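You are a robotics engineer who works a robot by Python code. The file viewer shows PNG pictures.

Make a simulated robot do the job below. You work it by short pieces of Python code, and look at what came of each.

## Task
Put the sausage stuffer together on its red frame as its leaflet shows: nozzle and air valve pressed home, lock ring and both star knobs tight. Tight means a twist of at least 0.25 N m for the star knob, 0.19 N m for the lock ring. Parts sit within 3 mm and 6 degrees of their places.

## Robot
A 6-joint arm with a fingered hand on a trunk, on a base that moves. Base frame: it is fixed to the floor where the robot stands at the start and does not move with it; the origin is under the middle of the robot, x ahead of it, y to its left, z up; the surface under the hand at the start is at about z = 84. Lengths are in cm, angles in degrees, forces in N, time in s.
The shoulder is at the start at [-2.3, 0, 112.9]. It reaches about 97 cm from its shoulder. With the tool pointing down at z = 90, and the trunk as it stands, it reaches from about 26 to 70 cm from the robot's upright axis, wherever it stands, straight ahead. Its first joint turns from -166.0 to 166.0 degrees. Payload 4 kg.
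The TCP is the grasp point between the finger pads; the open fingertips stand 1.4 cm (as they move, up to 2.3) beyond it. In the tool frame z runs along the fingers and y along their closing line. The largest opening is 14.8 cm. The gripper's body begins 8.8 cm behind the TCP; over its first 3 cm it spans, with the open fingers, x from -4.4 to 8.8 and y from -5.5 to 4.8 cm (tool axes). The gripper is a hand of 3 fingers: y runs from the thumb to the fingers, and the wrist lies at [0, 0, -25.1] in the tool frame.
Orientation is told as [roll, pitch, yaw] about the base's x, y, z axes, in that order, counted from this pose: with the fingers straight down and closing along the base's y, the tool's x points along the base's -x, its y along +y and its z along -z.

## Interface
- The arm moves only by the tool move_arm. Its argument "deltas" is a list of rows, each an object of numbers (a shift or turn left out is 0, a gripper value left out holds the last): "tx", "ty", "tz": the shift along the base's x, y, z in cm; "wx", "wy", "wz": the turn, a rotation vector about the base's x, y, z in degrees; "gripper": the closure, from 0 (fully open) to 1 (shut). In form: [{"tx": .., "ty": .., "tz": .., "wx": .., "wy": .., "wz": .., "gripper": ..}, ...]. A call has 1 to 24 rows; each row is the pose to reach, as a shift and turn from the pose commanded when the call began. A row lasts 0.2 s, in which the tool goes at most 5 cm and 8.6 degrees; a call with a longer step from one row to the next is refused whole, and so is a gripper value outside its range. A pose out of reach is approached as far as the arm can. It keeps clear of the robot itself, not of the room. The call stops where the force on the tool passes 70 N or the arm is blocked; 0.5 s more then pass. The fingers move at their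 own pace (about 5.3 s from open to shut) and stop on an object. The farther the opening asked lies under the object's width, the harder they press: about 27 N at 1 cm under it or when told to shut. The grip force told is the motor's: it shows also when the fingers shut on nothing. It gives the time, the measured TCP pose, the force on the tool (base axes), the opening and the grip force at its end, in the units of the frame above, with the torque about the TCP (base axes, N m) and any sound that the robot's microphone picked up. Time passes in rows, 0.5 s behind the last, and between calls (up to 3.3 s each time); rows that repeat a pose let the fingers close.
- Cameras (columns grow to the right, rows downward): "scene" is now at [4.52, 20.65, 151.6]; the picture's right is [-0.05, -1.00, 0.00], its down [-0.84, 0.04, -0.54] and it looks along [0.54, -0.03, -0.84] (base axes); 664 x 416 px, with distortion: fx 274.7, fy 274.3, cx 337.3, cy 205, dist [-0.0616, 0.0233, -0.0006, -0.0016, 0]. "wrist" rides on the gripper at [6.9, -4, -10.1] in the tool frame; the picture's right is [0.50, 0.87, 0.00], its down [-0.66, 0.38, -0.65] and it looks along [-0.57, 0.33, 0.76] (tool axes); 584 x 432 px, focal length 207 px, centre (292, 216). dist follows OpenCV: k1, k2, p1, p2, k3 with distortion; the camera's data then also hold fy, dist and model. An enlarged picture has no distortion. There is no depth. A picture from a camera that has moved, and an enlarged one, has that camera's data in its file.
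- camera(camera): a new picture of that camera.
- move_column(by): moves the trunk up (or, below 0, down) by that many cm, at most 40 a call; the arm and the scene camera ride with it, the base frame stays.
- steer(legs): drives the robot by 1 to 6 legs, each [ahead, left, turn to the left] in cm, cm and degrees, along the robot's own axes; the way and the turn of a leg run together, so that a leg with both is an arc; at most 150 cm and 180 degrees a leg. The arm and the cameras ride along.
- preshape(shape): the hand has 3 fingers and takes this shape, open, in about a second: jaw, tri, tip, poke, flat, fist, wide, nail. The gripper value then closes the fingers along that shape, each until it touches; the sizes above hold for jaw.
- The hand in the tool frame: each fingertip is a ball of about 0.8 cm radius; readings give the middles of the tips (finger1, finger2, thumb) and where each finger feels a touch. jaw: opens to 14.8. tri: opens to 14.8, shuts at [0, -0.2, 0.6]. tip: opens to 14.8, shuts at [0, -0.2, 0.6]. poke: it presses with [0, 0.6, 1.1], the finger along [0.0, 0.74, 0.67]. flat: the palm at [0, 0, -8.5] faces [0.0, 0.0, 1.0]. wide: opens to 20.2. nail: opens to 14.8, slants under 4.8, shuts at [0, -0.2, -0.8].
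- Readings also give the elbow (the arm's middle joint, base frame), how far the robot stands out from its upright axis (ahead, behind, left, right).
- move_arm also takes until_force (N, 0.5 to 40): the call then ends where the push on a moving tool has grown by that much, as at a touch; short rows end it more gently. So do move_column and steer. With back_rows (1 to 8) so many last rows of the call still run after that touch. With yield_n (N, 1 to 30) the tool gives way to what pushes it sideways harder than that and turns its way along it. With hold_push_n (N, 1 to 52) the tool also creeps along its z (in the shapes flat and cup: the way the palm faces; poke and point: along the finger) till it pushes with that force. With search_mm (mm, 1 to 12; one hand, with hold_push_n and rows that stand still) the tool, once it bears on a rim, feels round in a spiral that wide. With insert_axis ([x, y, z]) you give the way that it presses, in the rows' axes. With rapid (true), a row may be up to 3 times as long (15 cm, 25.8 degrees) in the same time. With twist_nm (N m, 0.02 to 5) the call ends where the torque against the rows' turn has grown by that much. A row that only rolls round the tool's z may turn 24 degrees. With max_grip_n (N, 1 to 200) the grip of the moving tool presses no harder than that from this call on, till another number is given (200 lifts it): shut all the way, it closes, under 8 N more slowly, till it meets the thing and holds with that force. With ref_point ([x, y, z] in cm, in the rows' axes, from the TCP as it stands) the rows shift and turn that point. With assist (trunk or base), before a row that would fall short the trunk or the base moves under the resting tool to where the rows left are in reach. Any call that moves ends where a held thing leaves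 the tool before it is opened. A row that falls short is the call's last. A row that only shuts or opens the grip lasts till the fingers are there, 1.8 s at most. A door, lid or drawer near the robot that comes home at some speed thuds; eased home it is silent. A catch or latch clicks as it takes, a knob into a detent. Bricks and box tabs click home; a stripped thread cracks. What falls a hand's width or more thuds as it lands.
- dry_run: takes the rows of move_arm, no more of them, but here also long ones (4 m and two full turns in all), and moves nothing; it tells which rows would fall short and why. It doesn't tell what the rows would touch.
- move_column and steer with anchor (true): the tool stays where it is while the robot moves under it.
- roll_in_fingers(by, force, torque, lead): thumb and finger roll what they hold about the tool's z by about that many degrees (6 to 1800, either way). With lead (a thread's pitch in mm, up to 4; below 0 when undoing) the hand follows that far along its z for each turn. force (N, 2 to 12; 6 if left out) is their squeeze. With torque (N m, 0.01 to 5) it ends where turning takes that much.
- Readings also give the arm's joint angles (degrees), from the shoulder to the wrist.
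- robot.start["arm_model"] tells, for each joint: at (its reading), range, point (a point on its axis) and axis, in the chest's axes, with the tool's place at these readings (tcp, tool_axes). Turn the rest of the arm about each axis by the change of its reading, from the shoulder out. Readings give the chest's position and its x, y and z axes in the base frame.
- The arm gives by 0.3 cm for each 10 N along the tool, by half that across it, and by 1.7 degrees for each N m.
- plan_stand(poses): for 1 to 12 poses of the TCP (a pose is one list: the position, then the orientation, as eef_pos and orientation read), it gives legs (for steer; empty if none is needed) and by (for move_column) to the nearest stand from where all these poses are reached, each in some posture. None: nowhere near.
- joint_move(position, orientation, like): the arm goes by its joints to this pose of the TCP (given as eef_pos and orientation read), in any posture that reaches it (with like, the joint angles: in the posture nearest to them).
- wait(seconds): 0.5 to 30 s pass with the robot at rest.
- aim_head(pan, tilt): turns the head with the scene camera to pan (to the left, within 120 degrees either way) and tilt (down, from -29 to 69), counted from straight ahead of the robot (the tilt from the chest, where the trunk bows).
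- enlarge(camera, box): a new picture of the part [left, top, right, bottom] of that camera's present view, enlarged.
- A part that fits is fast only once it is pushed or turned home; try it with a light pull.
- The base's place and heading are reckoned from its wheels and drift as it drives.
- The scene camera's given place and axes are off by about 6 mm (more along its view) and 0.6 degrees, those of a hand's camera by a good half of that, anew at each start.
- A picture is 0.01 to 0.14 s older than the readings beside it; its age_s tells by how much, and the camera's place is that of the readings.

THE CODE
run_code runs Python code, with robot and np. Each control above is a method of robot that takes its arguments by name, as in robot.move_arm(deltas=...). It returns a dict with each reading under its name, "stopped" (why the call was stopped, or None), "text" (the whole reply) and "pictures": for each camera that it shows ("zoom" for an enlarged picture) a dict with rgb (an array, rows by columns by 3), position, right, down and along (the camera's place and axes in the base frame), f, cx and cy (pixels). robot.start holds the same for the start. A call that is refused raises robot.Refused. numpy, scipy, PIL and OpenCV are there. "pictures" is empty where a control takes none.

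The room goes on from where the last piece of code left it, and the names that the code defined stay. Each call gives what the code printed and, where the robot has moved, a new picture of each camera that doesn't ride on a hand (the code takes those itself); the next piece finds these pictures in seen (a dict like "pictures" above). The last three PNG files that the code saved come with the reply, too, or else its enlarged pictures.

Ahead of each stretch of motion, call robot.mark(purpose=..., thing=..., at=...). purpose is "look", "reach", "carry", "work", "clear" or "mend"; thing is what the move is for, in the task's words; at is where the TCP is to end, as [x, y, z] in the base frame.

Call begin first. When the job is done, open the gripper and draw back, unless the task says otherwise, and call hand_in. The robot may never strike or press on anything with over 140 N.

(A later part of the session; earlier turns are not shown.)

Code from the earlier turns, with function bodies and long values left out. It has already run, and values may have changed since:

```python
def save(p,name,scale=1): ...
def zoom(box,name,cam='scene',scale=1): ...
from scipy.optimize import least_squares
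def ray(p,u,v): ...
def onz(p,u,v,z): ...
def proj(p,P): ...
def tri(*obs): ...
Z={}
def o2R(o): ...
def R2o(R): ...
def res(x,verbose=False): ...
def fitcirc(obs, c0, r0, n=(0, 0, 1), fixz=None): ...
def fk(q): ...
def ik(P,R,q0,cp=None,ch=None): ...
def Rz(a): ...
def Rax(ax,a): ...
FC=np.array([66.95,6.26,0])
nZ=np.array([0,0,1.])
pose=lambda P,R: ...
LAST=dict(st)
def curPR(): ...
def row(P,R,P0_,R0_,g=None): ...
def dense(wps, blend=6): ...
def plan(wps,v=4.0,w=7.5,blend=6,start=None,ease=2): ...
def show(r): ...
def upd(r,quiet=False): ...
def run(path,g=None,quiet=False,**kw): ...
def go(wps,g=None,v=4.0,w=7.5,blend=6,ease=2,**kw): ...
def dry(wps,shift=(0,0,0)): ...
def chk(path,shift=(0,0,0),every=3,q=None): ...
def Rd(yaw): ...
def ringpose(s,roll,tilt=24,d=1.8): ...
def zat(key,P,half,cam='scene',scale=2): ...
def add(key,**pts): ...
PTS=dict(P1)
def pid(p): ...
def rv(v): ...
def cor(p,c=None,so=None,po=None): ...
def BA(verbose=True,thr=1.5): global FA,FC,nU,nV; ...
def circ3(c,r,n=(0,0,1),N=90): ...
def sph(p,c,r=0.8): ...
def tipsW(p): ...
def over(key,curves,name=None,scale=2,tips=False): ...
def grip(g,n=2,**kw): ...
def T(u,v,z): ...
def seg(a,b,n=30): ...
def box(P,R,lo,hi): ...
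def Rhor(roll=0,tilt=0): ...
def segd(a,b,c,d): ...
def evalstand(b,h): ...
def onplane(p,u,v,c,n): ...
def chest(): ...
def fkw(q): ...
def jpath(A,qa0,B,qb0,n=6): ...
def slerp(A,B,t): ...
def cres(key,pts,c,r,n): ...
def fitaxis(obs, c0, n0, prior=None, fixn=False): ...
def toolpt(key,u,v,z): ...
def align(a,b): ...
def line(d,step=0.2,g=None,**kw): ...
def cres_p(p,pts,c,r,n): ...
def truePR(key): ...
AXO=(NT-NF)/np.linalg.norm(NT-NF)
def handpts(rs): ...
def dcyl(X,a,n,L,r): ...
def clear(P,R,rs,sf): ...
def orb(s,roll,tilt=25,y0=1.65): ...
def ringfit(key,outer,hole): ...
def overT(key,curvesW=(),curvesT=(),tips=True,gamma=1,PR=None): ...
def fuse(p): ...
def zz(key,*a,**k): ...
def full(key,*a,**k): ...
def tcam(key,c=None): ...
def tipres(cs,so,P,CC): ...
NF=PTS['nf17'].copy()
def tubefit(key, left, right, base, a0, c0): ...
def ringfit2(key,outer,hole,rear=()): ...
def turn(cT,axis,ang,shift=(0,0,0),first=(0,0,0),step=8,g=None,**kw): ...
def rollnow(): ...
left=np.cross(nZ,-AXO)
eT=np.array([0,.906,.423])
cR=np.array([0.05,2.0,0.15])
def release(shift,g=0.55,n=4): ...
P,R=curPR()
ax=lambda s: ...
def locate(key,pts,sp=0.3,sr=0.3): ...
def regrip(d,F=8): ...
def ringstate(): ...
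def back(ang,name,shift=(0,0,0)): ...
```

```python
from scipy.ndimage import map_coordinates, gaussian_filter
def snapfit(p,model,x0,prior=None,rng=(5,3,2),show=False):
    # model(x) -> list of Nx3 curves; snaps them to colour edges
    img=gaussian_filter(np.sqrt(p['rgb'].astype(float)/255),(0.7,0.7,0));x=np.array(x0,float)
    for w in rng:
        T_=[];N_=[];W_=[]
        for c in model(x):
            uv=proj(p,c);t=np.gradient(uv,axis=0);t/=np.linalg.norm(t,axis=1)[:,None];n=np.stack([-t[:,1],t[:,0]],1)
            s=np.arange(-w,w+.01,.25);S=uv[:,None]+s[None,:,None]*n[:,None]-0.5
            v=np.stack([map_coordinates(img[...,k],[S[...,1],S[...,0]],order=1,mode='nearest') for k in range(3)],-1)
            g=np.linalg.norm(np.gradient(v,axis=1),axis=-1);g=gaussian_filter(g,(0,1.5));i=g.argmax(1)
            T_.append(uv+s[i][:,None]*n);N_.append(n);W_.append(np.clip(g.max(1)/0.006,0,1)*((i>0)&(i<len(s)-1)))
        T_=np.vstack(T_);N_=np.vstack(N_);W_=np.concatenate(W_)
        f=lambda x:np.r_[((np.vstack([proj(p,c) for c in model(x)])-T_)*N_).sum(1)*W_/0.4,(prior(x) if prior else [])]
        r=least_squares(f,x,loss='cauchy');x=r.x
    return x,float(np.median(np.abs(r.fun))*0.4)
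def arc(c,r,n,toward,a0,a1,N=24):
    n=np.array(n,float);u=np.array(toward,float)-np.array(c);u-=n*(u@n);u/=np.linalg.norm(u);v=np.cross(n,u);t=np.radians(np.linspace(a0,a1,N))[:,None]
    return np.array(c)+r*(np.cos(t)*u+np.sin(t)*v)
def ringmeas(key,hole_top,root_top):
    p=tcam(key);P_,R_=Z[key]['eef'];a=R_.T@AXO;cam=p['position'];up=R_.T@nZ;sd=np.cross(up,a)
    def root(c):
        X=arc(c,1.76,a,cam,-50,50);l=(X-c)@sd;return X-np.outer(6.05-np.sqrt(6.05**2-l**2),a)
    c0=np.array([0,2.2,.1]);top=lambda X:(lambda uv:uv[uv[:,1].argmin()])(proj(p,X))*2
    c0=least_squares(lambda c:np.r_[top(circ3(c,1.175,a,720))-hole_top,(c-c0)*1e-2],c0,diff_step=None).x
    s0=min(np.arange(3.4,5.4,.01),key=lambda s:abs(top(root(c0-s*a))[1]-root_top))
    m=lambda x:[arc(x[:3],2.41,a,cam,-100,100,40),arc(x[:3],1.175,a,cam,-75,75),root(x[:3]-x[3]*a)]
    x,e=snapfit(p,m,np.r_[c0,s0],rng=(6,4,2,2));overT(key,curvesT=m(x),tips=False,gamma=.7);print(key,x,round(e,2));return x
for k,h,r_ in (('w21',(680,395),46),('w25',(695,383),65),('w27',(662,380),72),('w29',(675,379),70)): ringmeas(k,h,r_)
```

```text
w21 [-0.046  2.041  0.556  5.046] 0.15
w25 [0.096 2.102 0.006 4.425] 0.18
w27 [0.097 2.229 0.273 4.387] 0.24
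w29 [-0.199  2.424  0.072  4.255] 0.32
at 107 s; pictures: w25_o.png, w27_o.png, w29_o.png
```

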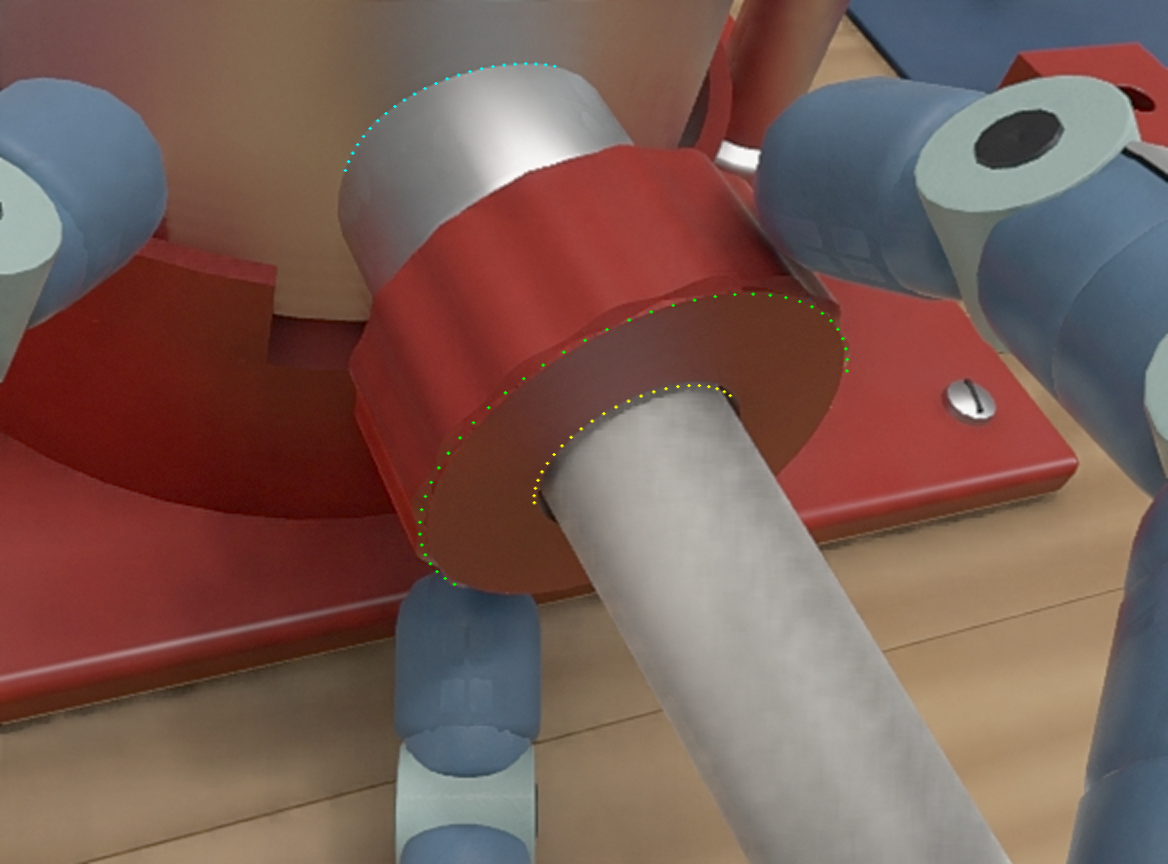

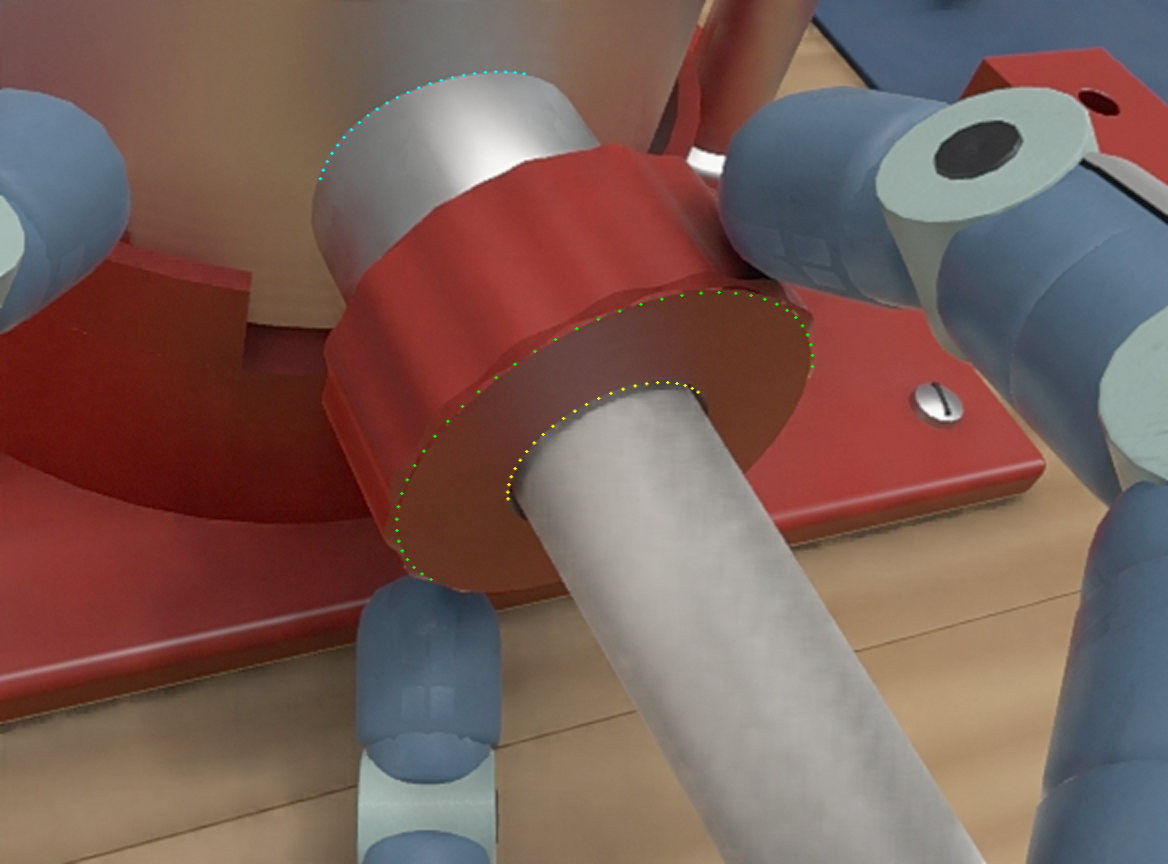

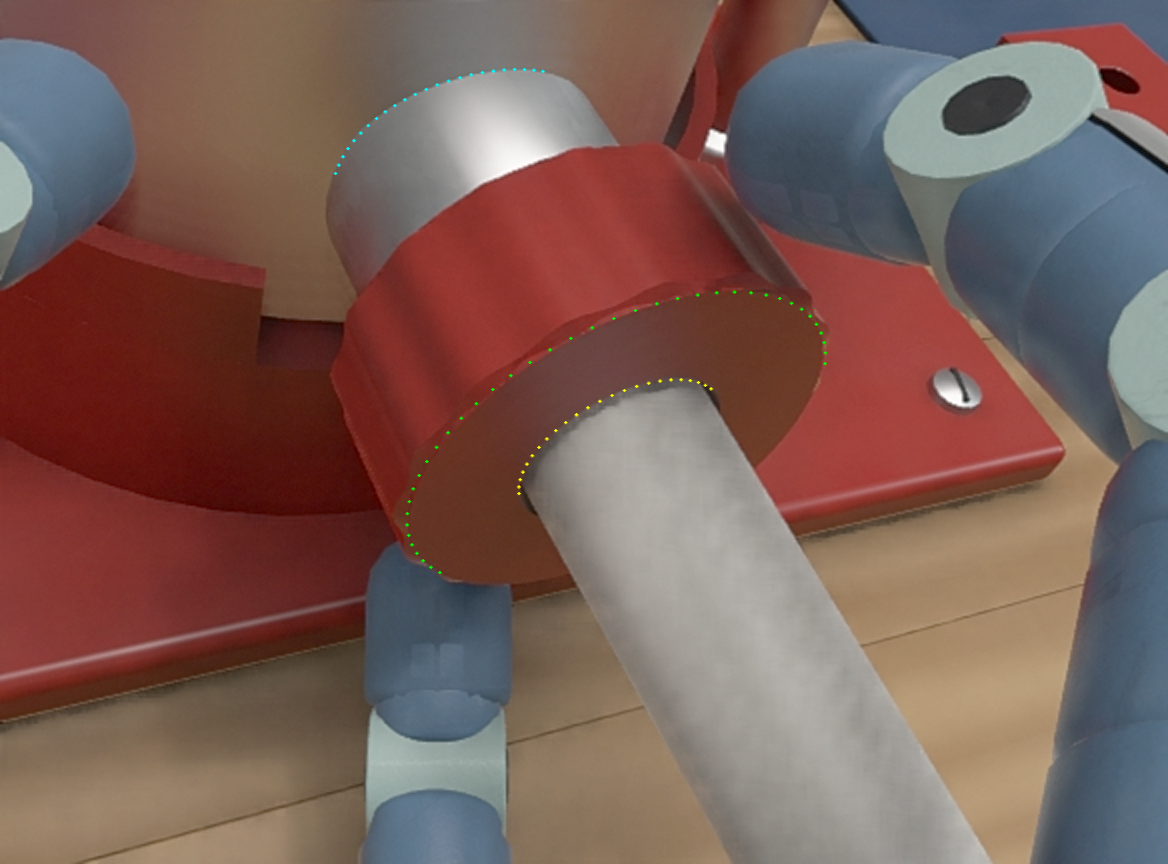

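```python
for i,sh in enumerate([0.12*AXO+0.05*left,np.zeros(3)]):
    back(120,'w31_%d'%i,sh)
    regrip(np.zeros(3));ringstate()
    if np.linalg.norm(LAST['contact_force'])>4: break
    r=turn(cR,-AXO,120,shift=-0.085*AXO,step=6.5,twist_nm=0.22);ringstate()
    if r['stopped'] or np.linalg.norm(LAST['contact_force'])>5 or 'heard' in r['text']: break
zat('w32',NF+0.5*AXO,4.5,'wrist')
```

```text
grip 114.0 [[3.05, 1.76, 0.64], [-3.1, 1.65, 0.45], [0.05, -1.65, 0.53]] 7.5 [0.8, -0.1, 1.8] [-0.05, 0.0, 0.01]
roll -69.9 F out,left,up [-0.8  0.1  1.8] T resist,left,up [ 0.017 -0.023 -0.003] [56.757  9.815 90.515]
t: 118.5 | eef_pos: [57.1, 8.0, 91.62] | orientation: [-64.7, -49.9, 72.1] | contact_force: [-0.5, 1.3, 0.8] | ft_torque: [-0.06, -0.01, -0.01] | grip_width: 3.7 | finger_force: 5.5 | fingertips: [[3.05, 1.76, 0.64], [-3.02, 1.75, 0.46], [-0.05, -1.5, 0.52]] | touch: [[2.37, 1.62, 0.62], [-2.38, 1.73, 0.5], [-0.1, -0.99, 0.88]] | joint angles: [-23.4, 44.7, 0.0, 134.5, -158.5, 80.7, 52.3] | joints allow a turn about the tool's z of: [120.0, -220.0]
roll 49.9 F out,left,up [0.9 1.1 0.8] T resist,left,up [ 0.079 -0.044 -0.014] [56.846  9.553 90.376]
grip 125.9 [[3.02, 1.67, 0.51], [-3.13, 1.69, 0.5], [0.07, -1.54, 0.48]] 5.8 [0.7, -0.1, -0.4] [0.01, -0.01, -0.01]
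roll -70.1 F out,left,up [-0.7  0.1 -0.4] T resist,left,up [-0.005  0.    -0.022] [56.734  9.795 90.531]
t: 130.7 | eef_pos: [56.95, 8.15, 91.81] | orientation: [-65.0, -50.2, 72.7] | contact_force: [0.0, -1.7, 2.4] | ft_torque: [-0.08, -0.02, 0.01] | grip_width: 3.51 | finger_force: 7.8 | fingertips: [[2.86, 1.58, 0.47], [-2.94, 1.37, 0.5], [0.0, -1.25, 0.49]] | touch: [[2.39, 1.6, 0.47], [-2.61, 1.59, 0.61], [0.03, -0.81, 0.7]] | joint angles: [-23.3, 44.7, 0.0, 134.7, -158.8, 81.0, 52.3] | joints allow a turn about the tool's z of: [120.0, -220.0]
roll 50.2 F out,left,up [-0.5 -1.6  2.4] T resist,left,up [ 0.084 -0.054  0.006] [56.692  9.706 90.571]
at 131 s; pictures: scene, w31_1.png, w31_1_o.png, w32.png
```

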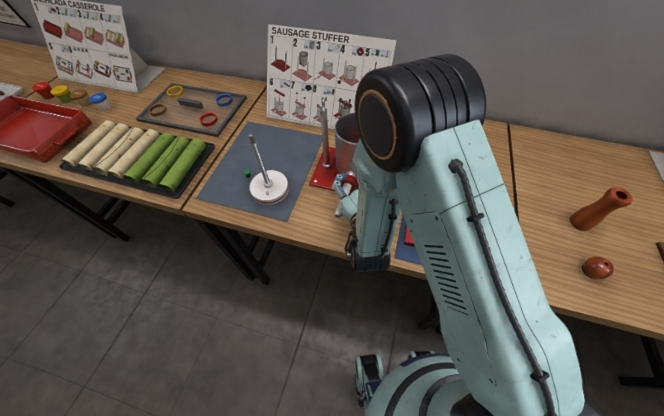

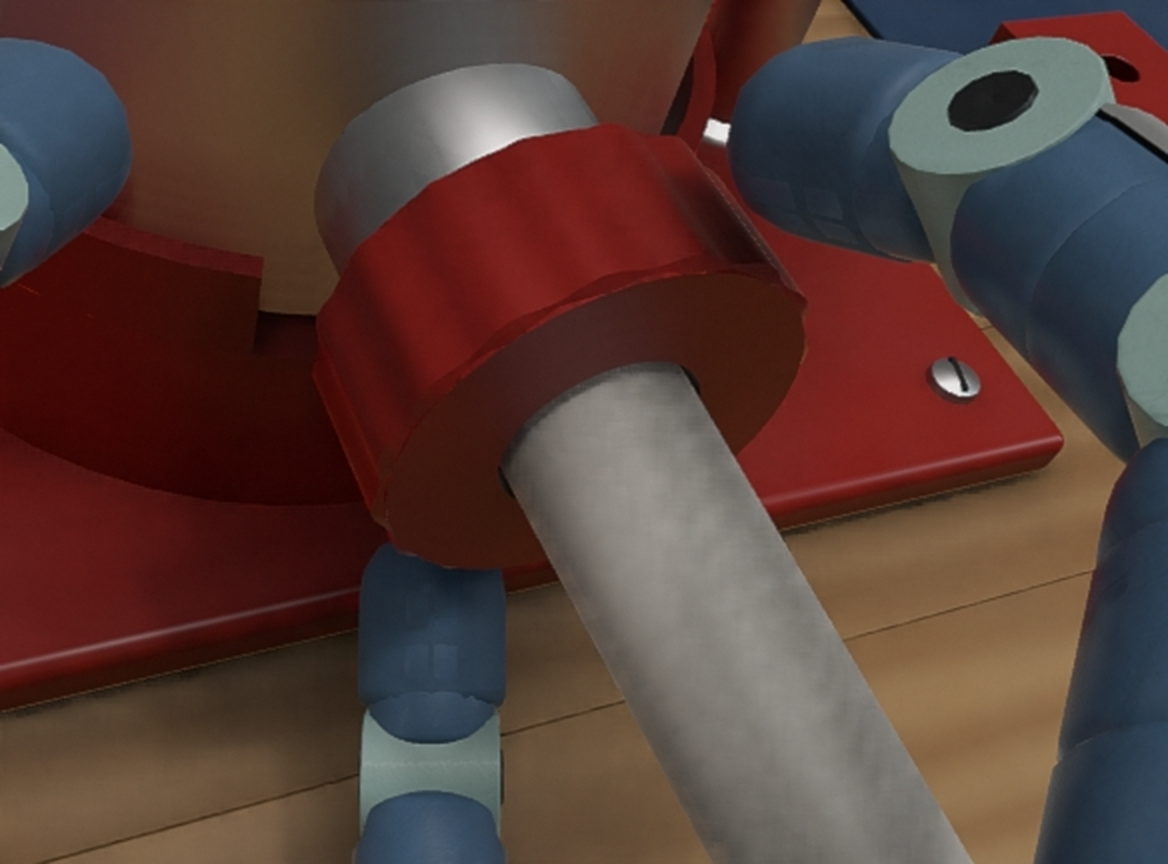

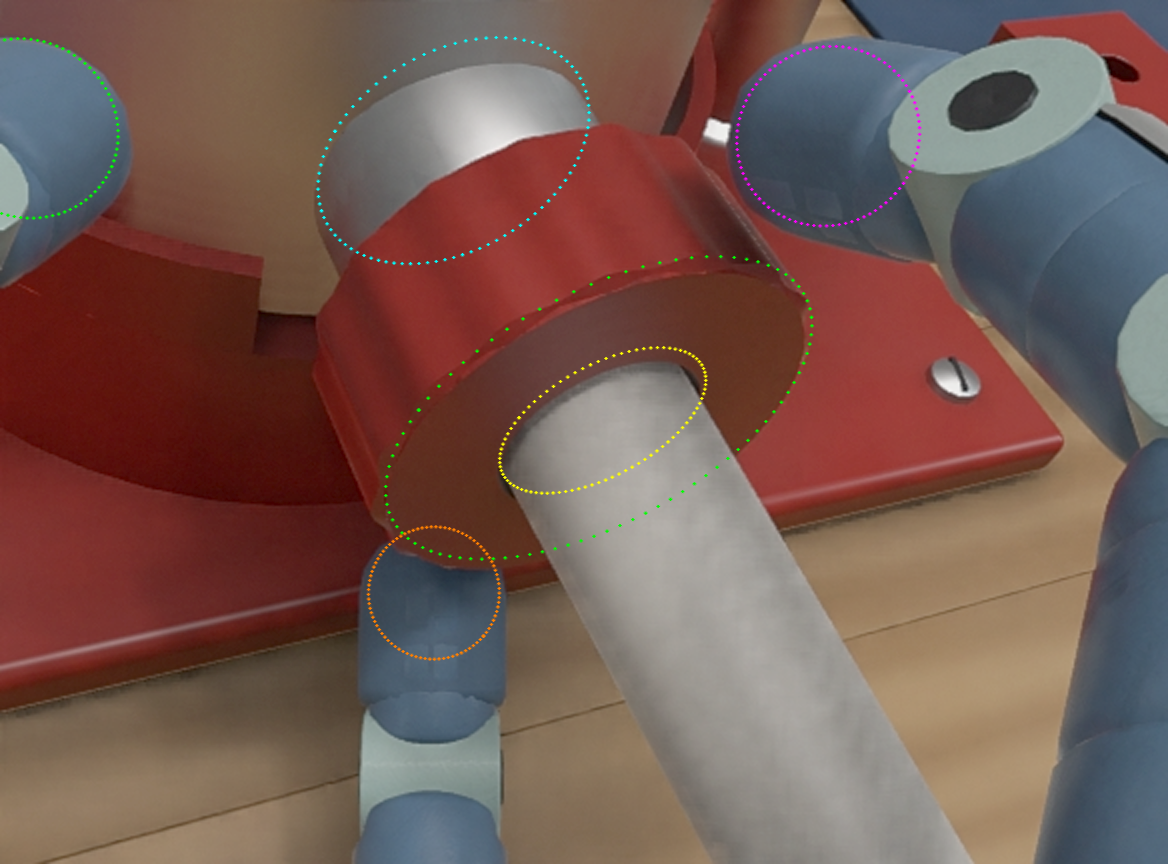

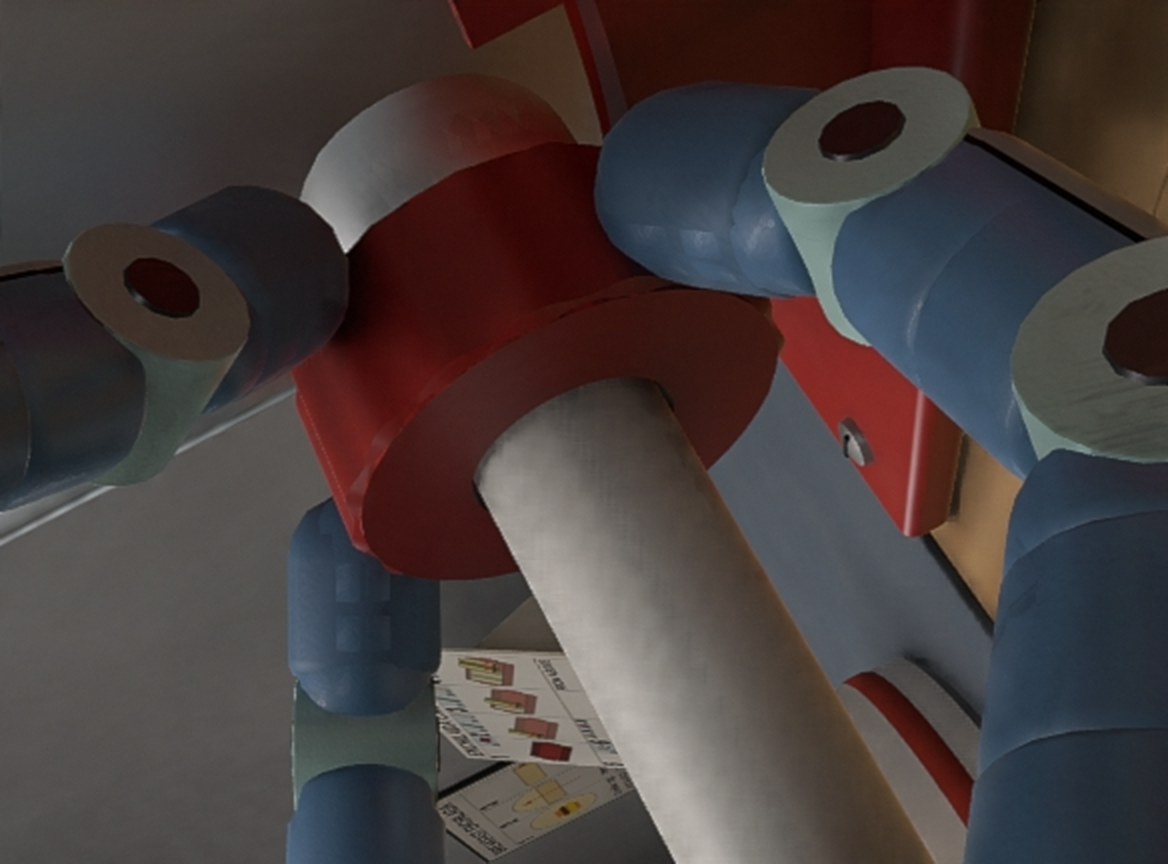

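```python
ringmeas('w31_1',(653,360),64)
back(120,'w33',np.zeros(3))
regrip(np.zeros(3),11);ringstate()
P,R=curPR();cR=np.array([0.03,2.08,0.15])
r=turn(cR,-AXO,120,first=-0.09*(R@eT),shift=-0.085*AXO,step=5.3,twist_nm=0.24);ringstate()
zat('w34',NF+0.5*AXO,4.5,'wrist')
```

```text
w31_1 [-0.207  2.228  0.234  4.051] 0.25
grip 138.6 [[3.12, 1.71, 0.62], [-3.08, 1.71, 0.46], [-0.02, -1.79, 0.51]] 11.1 [1.6, -0.4, -0.1] [-0.04, -0.04, 0.04]
roll -70.0 F out,left,up [-1.6  0.1 -0.1] T resist,left,up [ 0.028 -0.04   0.012] [56.915  9.716 90.465]
t: 140.8 | eef_pos: [58.08, 10.95, 91.72] | orientation: [-65.0, 50.5, 72.4] | contact_force: [0.3, 0.5, 1.2] | ft_torque: [-0.24, 0.05, 0.05] | grip_width: 3.77 | finger_force: 10.6 | fingertips: [[2.95, 1.32, 0.47], [-3.02, 1.75, 0.56], [0.08, -1.42, 0.39]] | touch: [[2.3, 1.35, 0.52], [-2.49, 1.65, 0.61], [-0.04, -0.83, 0.65]] | joint angles: [-41.0, 51.0, 0.0, 106.5, -97.9, 76.2, -71.3] | joints allow a turn about the tool's z of: [240.0, -100.0] | stopped in row 5: the torque grew by the amount asked; the commanded pose is now the measured one
roll -50.5 F out,left,up [-0.1  0.6  1.2] T resist,left,up [ 0.232 -0.032  0.052] [56.911  9.723 90.504]
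at 141 s; pictures: scene, w33.png, w33_o.png, w34.png
```

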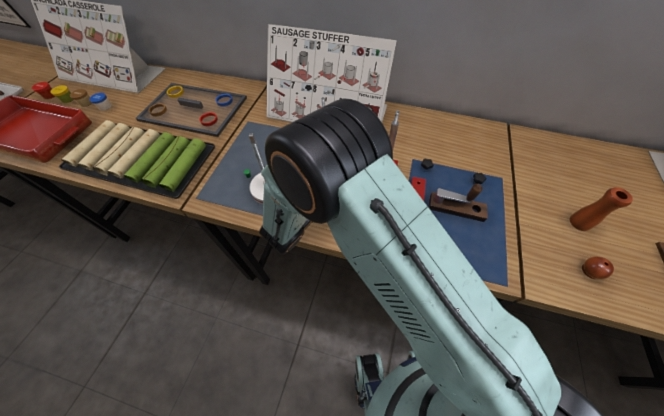

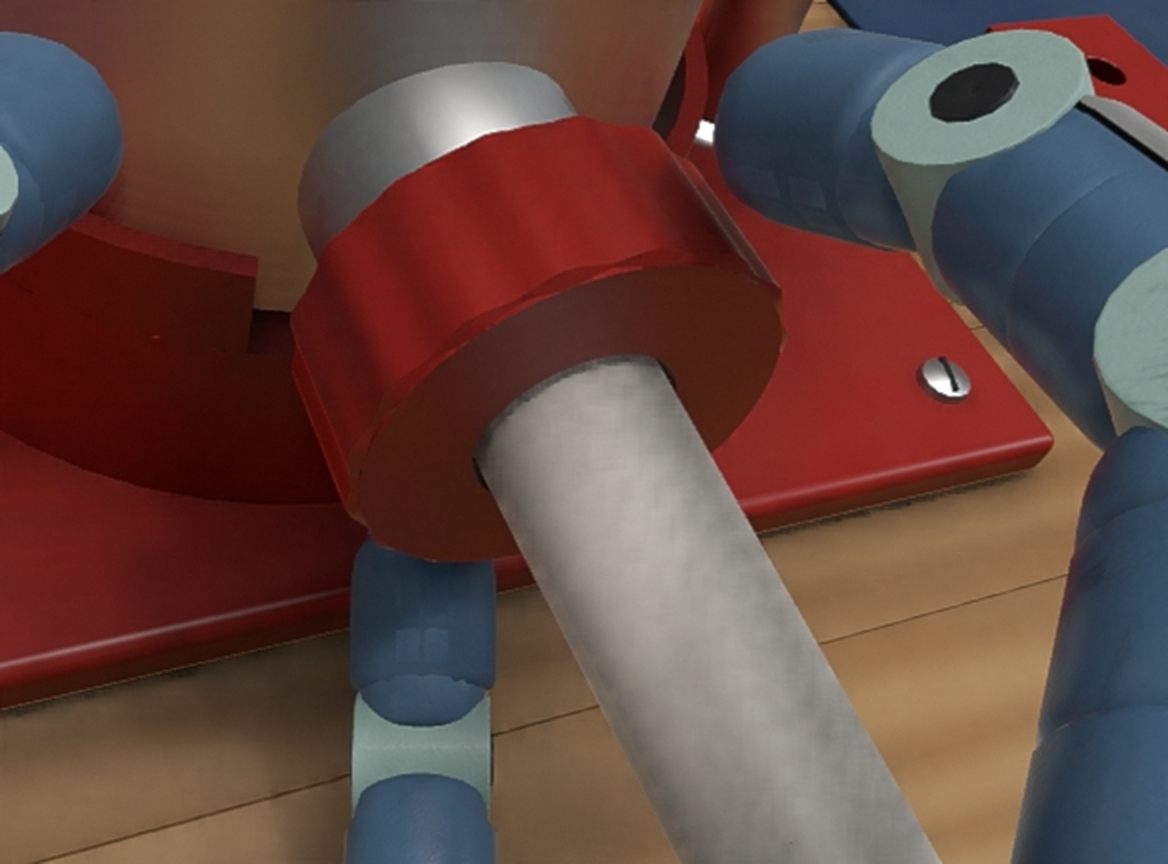

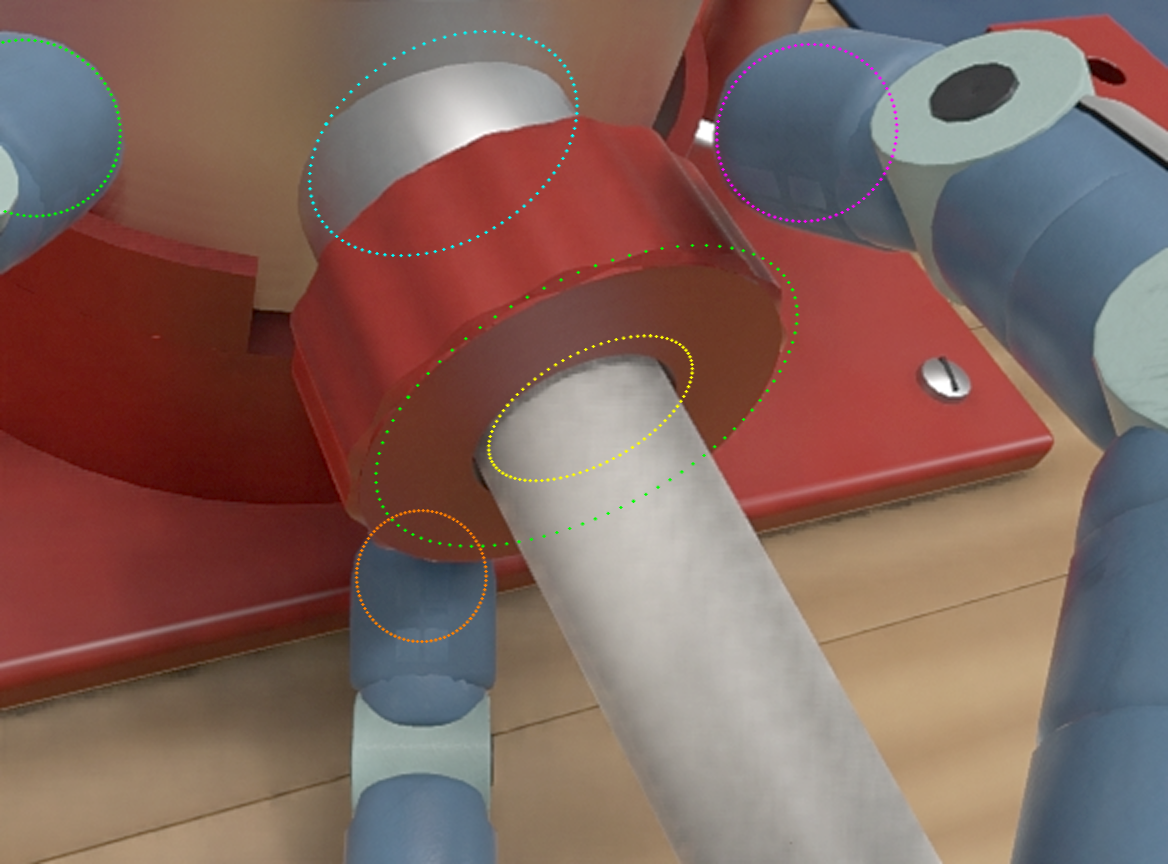

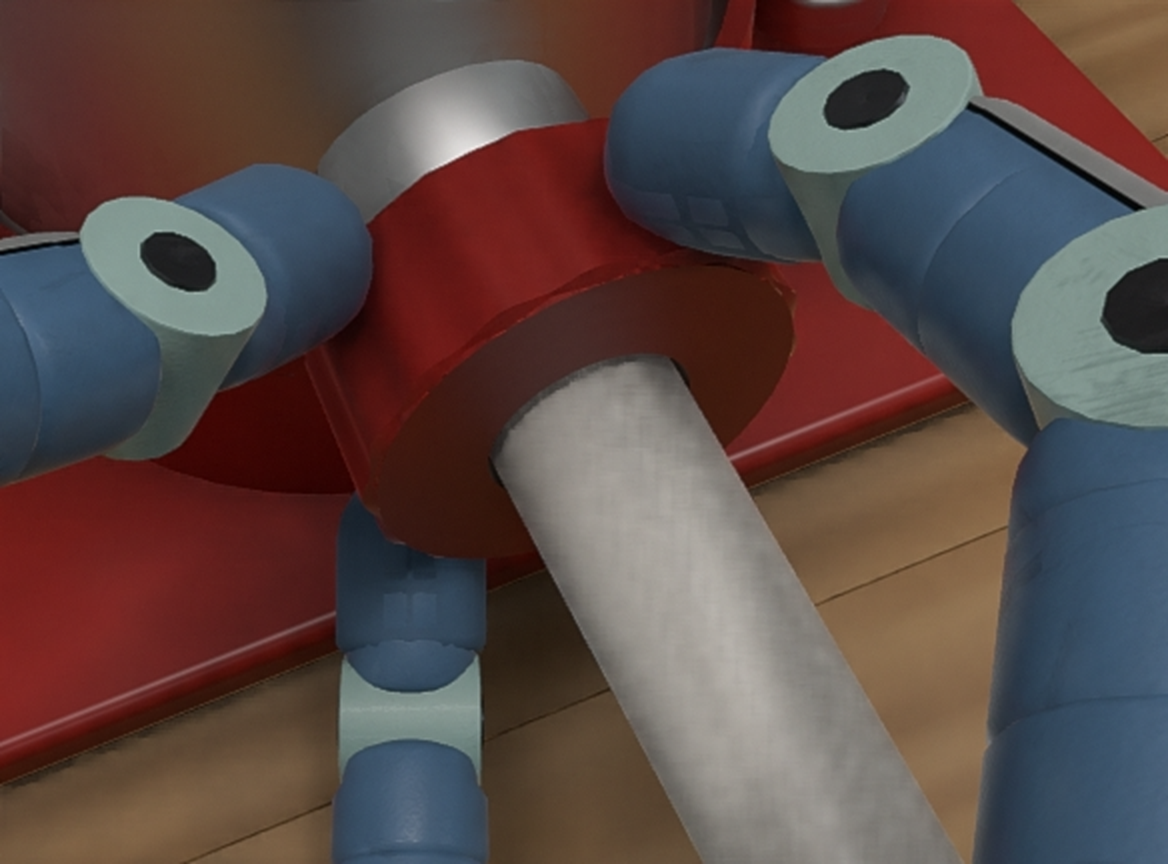

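```python
r=turn(cR,-AXO,8,step=1.3,twist_nm=0.11);ringstate()
zat('w35',NF+0.5*AXO,4.5,'wrist');full('w35f')
zat('s35',T(0,0,100),9);over('s35',[circ3(FC+102.7*nZ,6.1),PTS['studR'],PTS['screwBR']])
```

```text
t: 142.1 | eef_pos: [58.07, 10.94, 91.71] | orientation: [-64.8, 49.3, 72.6] | contact_force: [-0.3, 0.3, 1.8] | ft_torque: [-0.27, 0.07, 0.0] | grip_width: 3.79 | finger_force: 10.7 | fingertips: [[2.95, 1.32, 0.47], [-2.97, 1.56, 0.51], [0.08, -1.42, 0.39]] | touch: [[2.38, 1.33, 0.5], [-2.55, 1.55, 0.56], [0.0, -0.82, 0.6]] | joint angles: [-40.9, 50.6, 0.0, 107.0, -98.2, 75.6, -70.1] | joints allow a turn about the tool's z of: [240.0, -100.0] | stopped in row 3: the torque grew by the amount asked; the commanded pose is now the measured one
roll -49.3 F out,left,up [0.4 0.2 1.8] T resist,left,up [ 0.254 -0.033  0.007] [56.907  9.738 90.464]
at 142 s; pictures: scene, w35f.png, s35.png, s35_o.png
```

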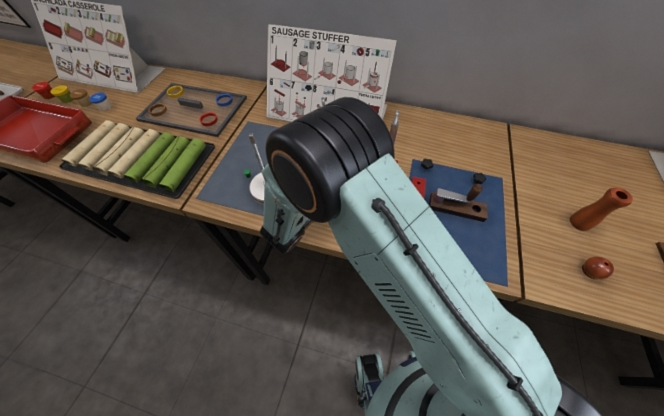

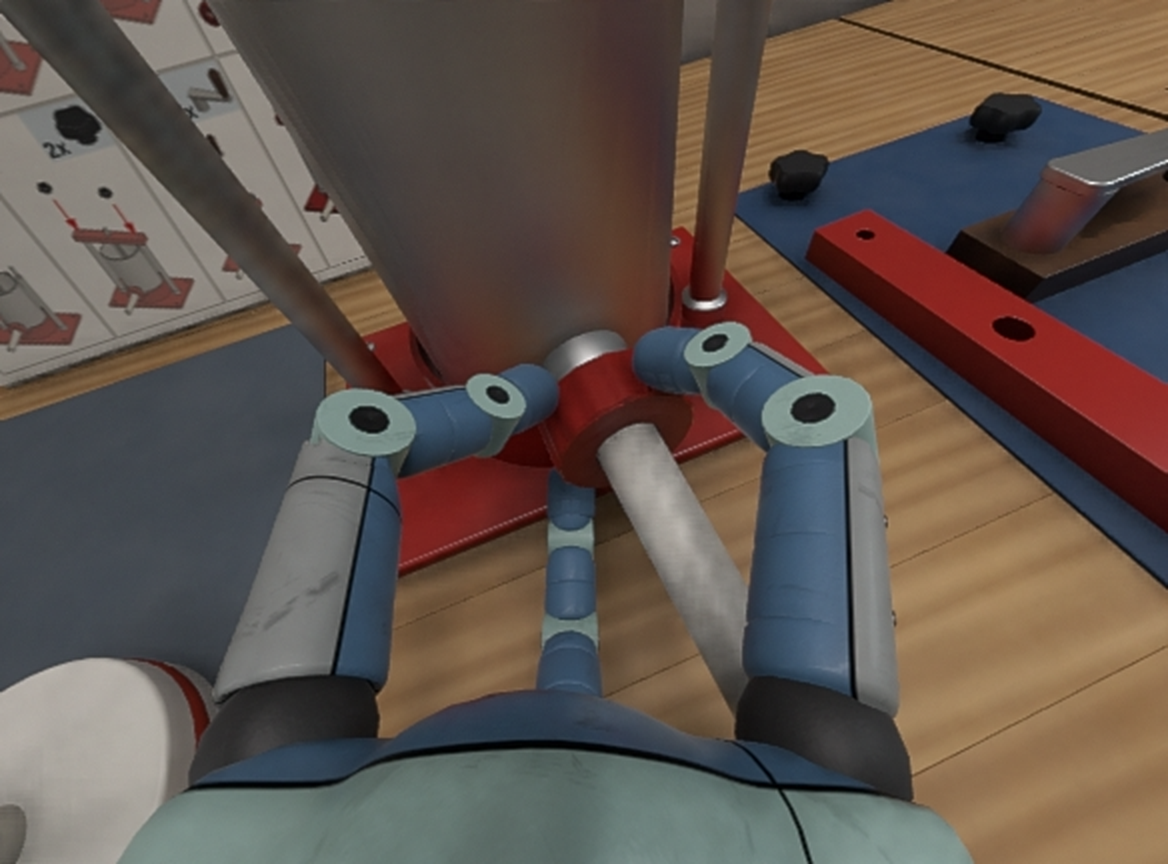

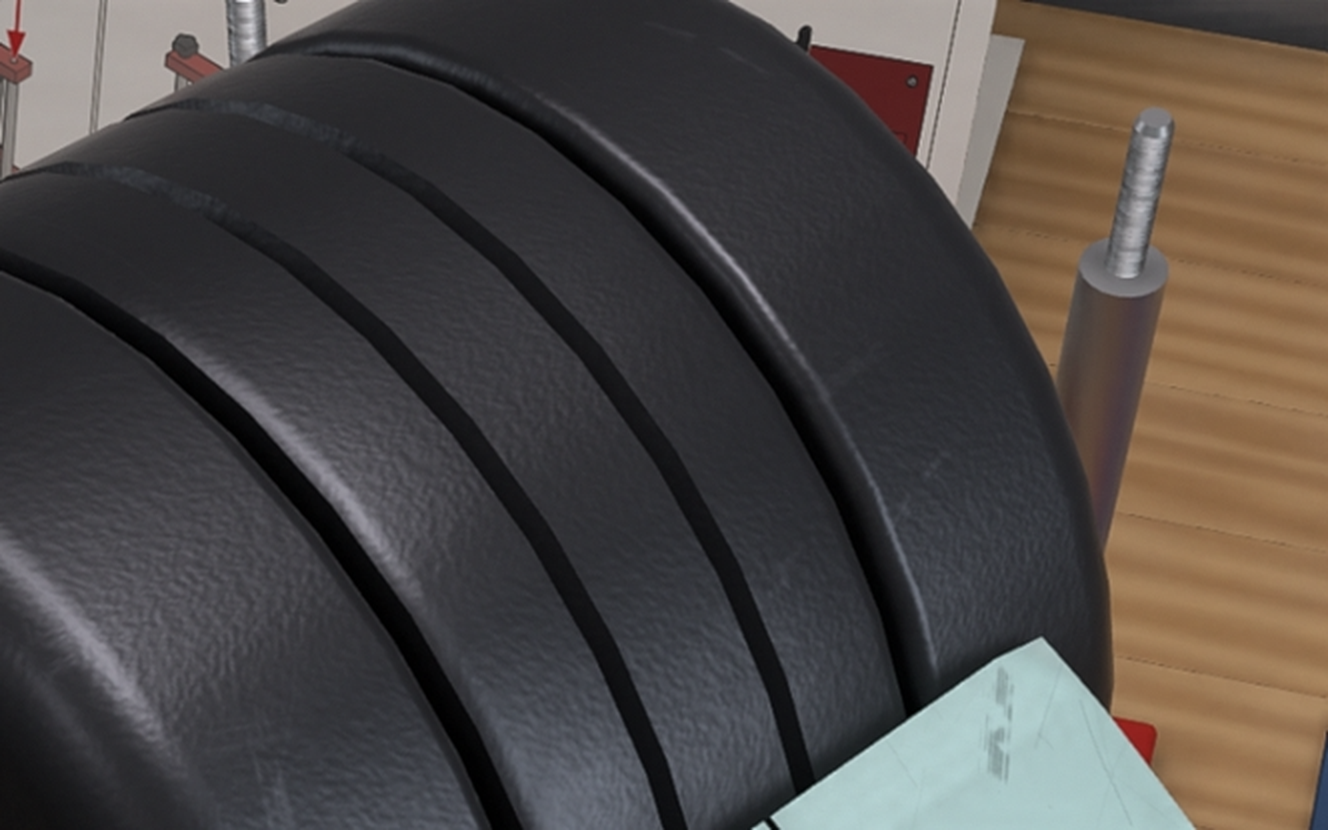

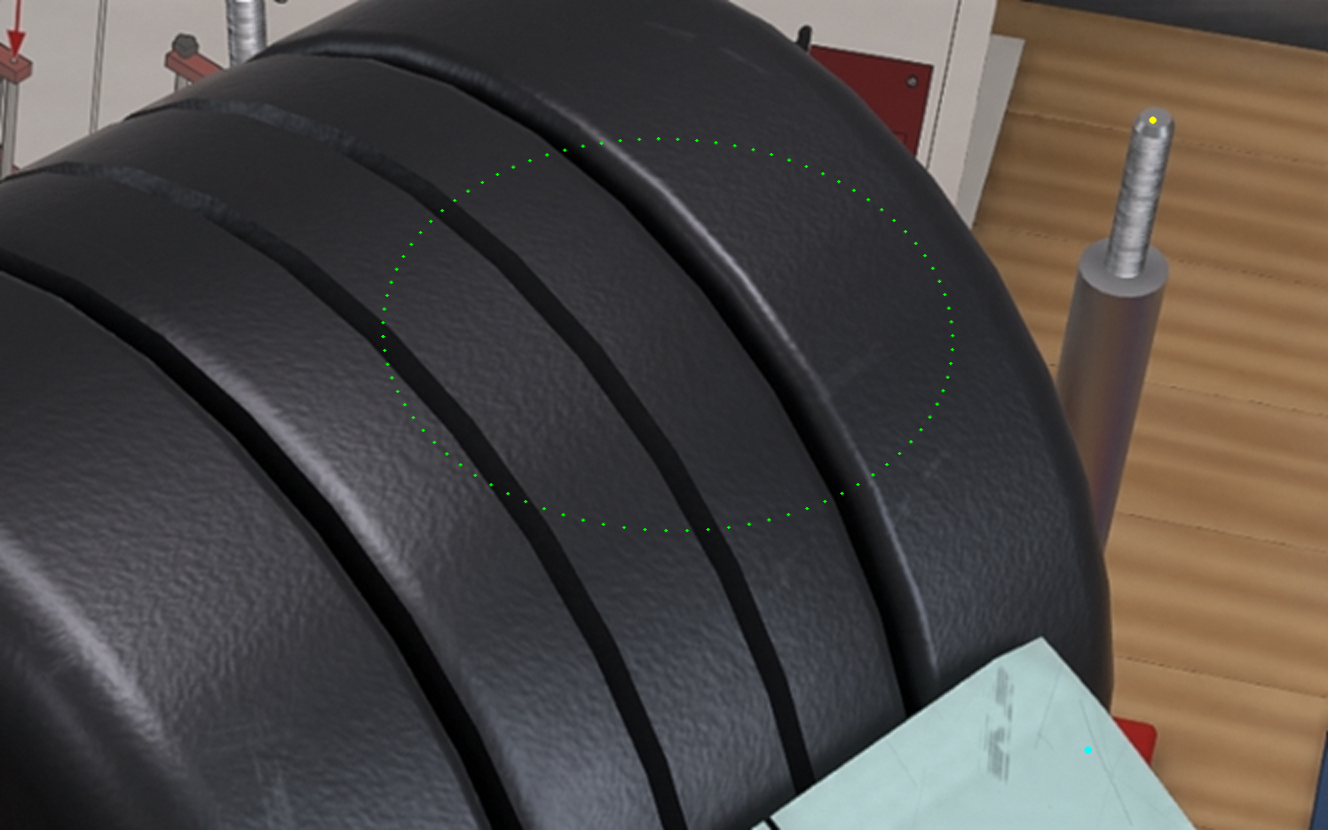

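```python
P,R=curPR()
def Rval(az): return Rz(az)@Rax([0,1,0],-18)@Rd(30)
print(Rval(0)[:,2])
Rv=Rval(-30);e_=R@eT
w=[(P-3.5*e_+2.0*AXO,R),(P-6*e_+4*AXO+8*nZ,slerp(R,Rv,0.25)),(np.array([50,18,113.]),Rv)]
path=plan(w,v=3.5,blend=[2,4]);chk(path,every=2)
for a_,b_ in path[:6]: print(clear(a_,b_,[4.4]*3,0.5))
t=robot.dry_run(deltas=[row(a,b,P,R) for a,b in path])['text'];print(t)
if t.startswith('every'):
    robot.mark(purpose='clear',thing='lock ring',at=[50.,18.,113.])
    release(np.zeros(3),g=0.52,n=2);print(LAST['fingertips'])
    pa=plan(w,v=3.5,blend=[2,4]);run(pa,g=[0.52]*5+[0.7]*(len(pa)-5))
    robot.mark(purpose='reach',thing='air valve',at=[66.8,40.7,86.2])
    upd(robot.steer(legs=[[13,23.5,0]]),True);print(LAST['text']);STAND=3
    zat('s36',T(-5,0,95),15);zat('s36p',[62,35,90],12);zat('s36l',[93,3,101],9)
```

```text
[ 0.309  0.    -0.951]
   0 [57.7 12.  92.5] [-42.  50.   0. 106. -97.  76. -71.] 0.0
   2 [56.6 14.7 96.5] [-46.  45.   0. 103. -88.  76. -74.] 0.0
   4 [ 55.9  15.9 101.3] [-47.  39.   0.  99. -76.  76. -75.] 0.0
   6 [ 54.9  16.6 104.4] [-47.  35.   0.  95. -66.  76. -73.] 0.0
   8 [ 54.2  16.9 106. ] [-46.  32.   0.  92. -58.  75. -68.] 0.0
   10 [ 53.3  17.1 107.5] [-45.  28.   0.  91. -50.  74. -63.] 0.0
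   12 [ 52.3  17.4 109.1] [-43.  24.   0.  91. -42.  72. -57.] 0.0
   14 [ 51.4  17.6 110.7] [-41.  19.   0.  92. -35.  68. -51.] 0.0
   16 [ 50.5  17.9 112.2] [-39.  14.   0.  95. -28.  64. -45.] 0.0
   18 [ 50.  18. 113.] [-38.  12.   0.  96. -24.  61. -42.] 0.0
{'ring': 0.49, 'noz': 2.01, 'cyl': 1.98, 'table': 2.72, 'palm': 1.65}
{'ring': 1.73, 'noz': 2.9, 'cyl': 3.86, 'table': 4.5, 'palm': 4.08}
{'ring': 3.26, 'noz': 4.31, 'cyl': 4.32, 'table': 6.94, 'palm': 6.93}
{'ring': 5.2, 'noz': 6.25, 'cyl': 4.54, 'table': 9.62, 'palm': 9.82}
{'ring': 7.47, 'noz': 8.51, 'cyl': 4.97, 'table': 12.33, 'palm': 12.76}
{'ring': 9.81, 'noz': 10.77, 'cyl': 6.26, 'table': 14.98, 'palm': 15.59}
every row is in reach
fingertips at the last pose, as now bent (base frame): [[47.3, 19.2, 111.5], [53.0, 19.6, 113.1], [50.0, 16.6, 112.9]]
[[3.79, 2.17, 0.6], [-3.83, 2.16, 0.58], [0.0, -4.22, 0.49]]
t: 147.9 | eef_pos: [49.97, 17.86, 113.05] | orientation: [-9.2, -15.6, 1.1] | contact_force: [-0.2, 0.3, -0.2] | ft_torque: [0.0, -0.02, 0.03] | grip_width: 4.38 | finger_force: 0.1 | fingertips: [[2.65, 1.51, 0.67], [-2.63, 1.59, 0.61], [-0.06, -2.96, 0.59]] | joint angles: [-37.8, 11.7, 0.0, 96.3, -24.1, 61.1, -41.6] | joints allow a turn about the tool's z of: [210.0, -130.0]
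t: 150.6
eef_pos: [62.43, 42.77, 113.09]
orientation: [-9.1, -15.5, 1.7]
contact_force: [-0.3, 0.3, 0.9]
ft_torque: [0.01, -0.02, 0.01]
grip_width: 4.38
finger_force: 0.1
shape: jaw
fingertips: [[2.65, 1.51, 0.67], [-2.63, 1.59, 0.61], [-0.06, -2.96, 0.59]]
joint angles: [-37.8, 11.8, 0.0, 96.2, -24.2, 61.2, -41.7]
elbow: [30.2, 25.57, 147.29]
trunk travel left (down, up): [-27.8, 3.8]
robot x, y, heading: [19.32, 18.52, 0.7]
stands out: [48.9, 27.6, 33.8, 26.0]
chest position: [13.75, 18.31, 113.37]
chest axes: [[0.9917, 0.0107, -0.1282], [-0.0108, 0.9999, 0.0004], [0.1282, 0.001, 0.9918]]
head pan, tilt: [-2.8, 57.0]
at 151 s; pictures: scene, s36.png, s36p.png, s36l.png
```

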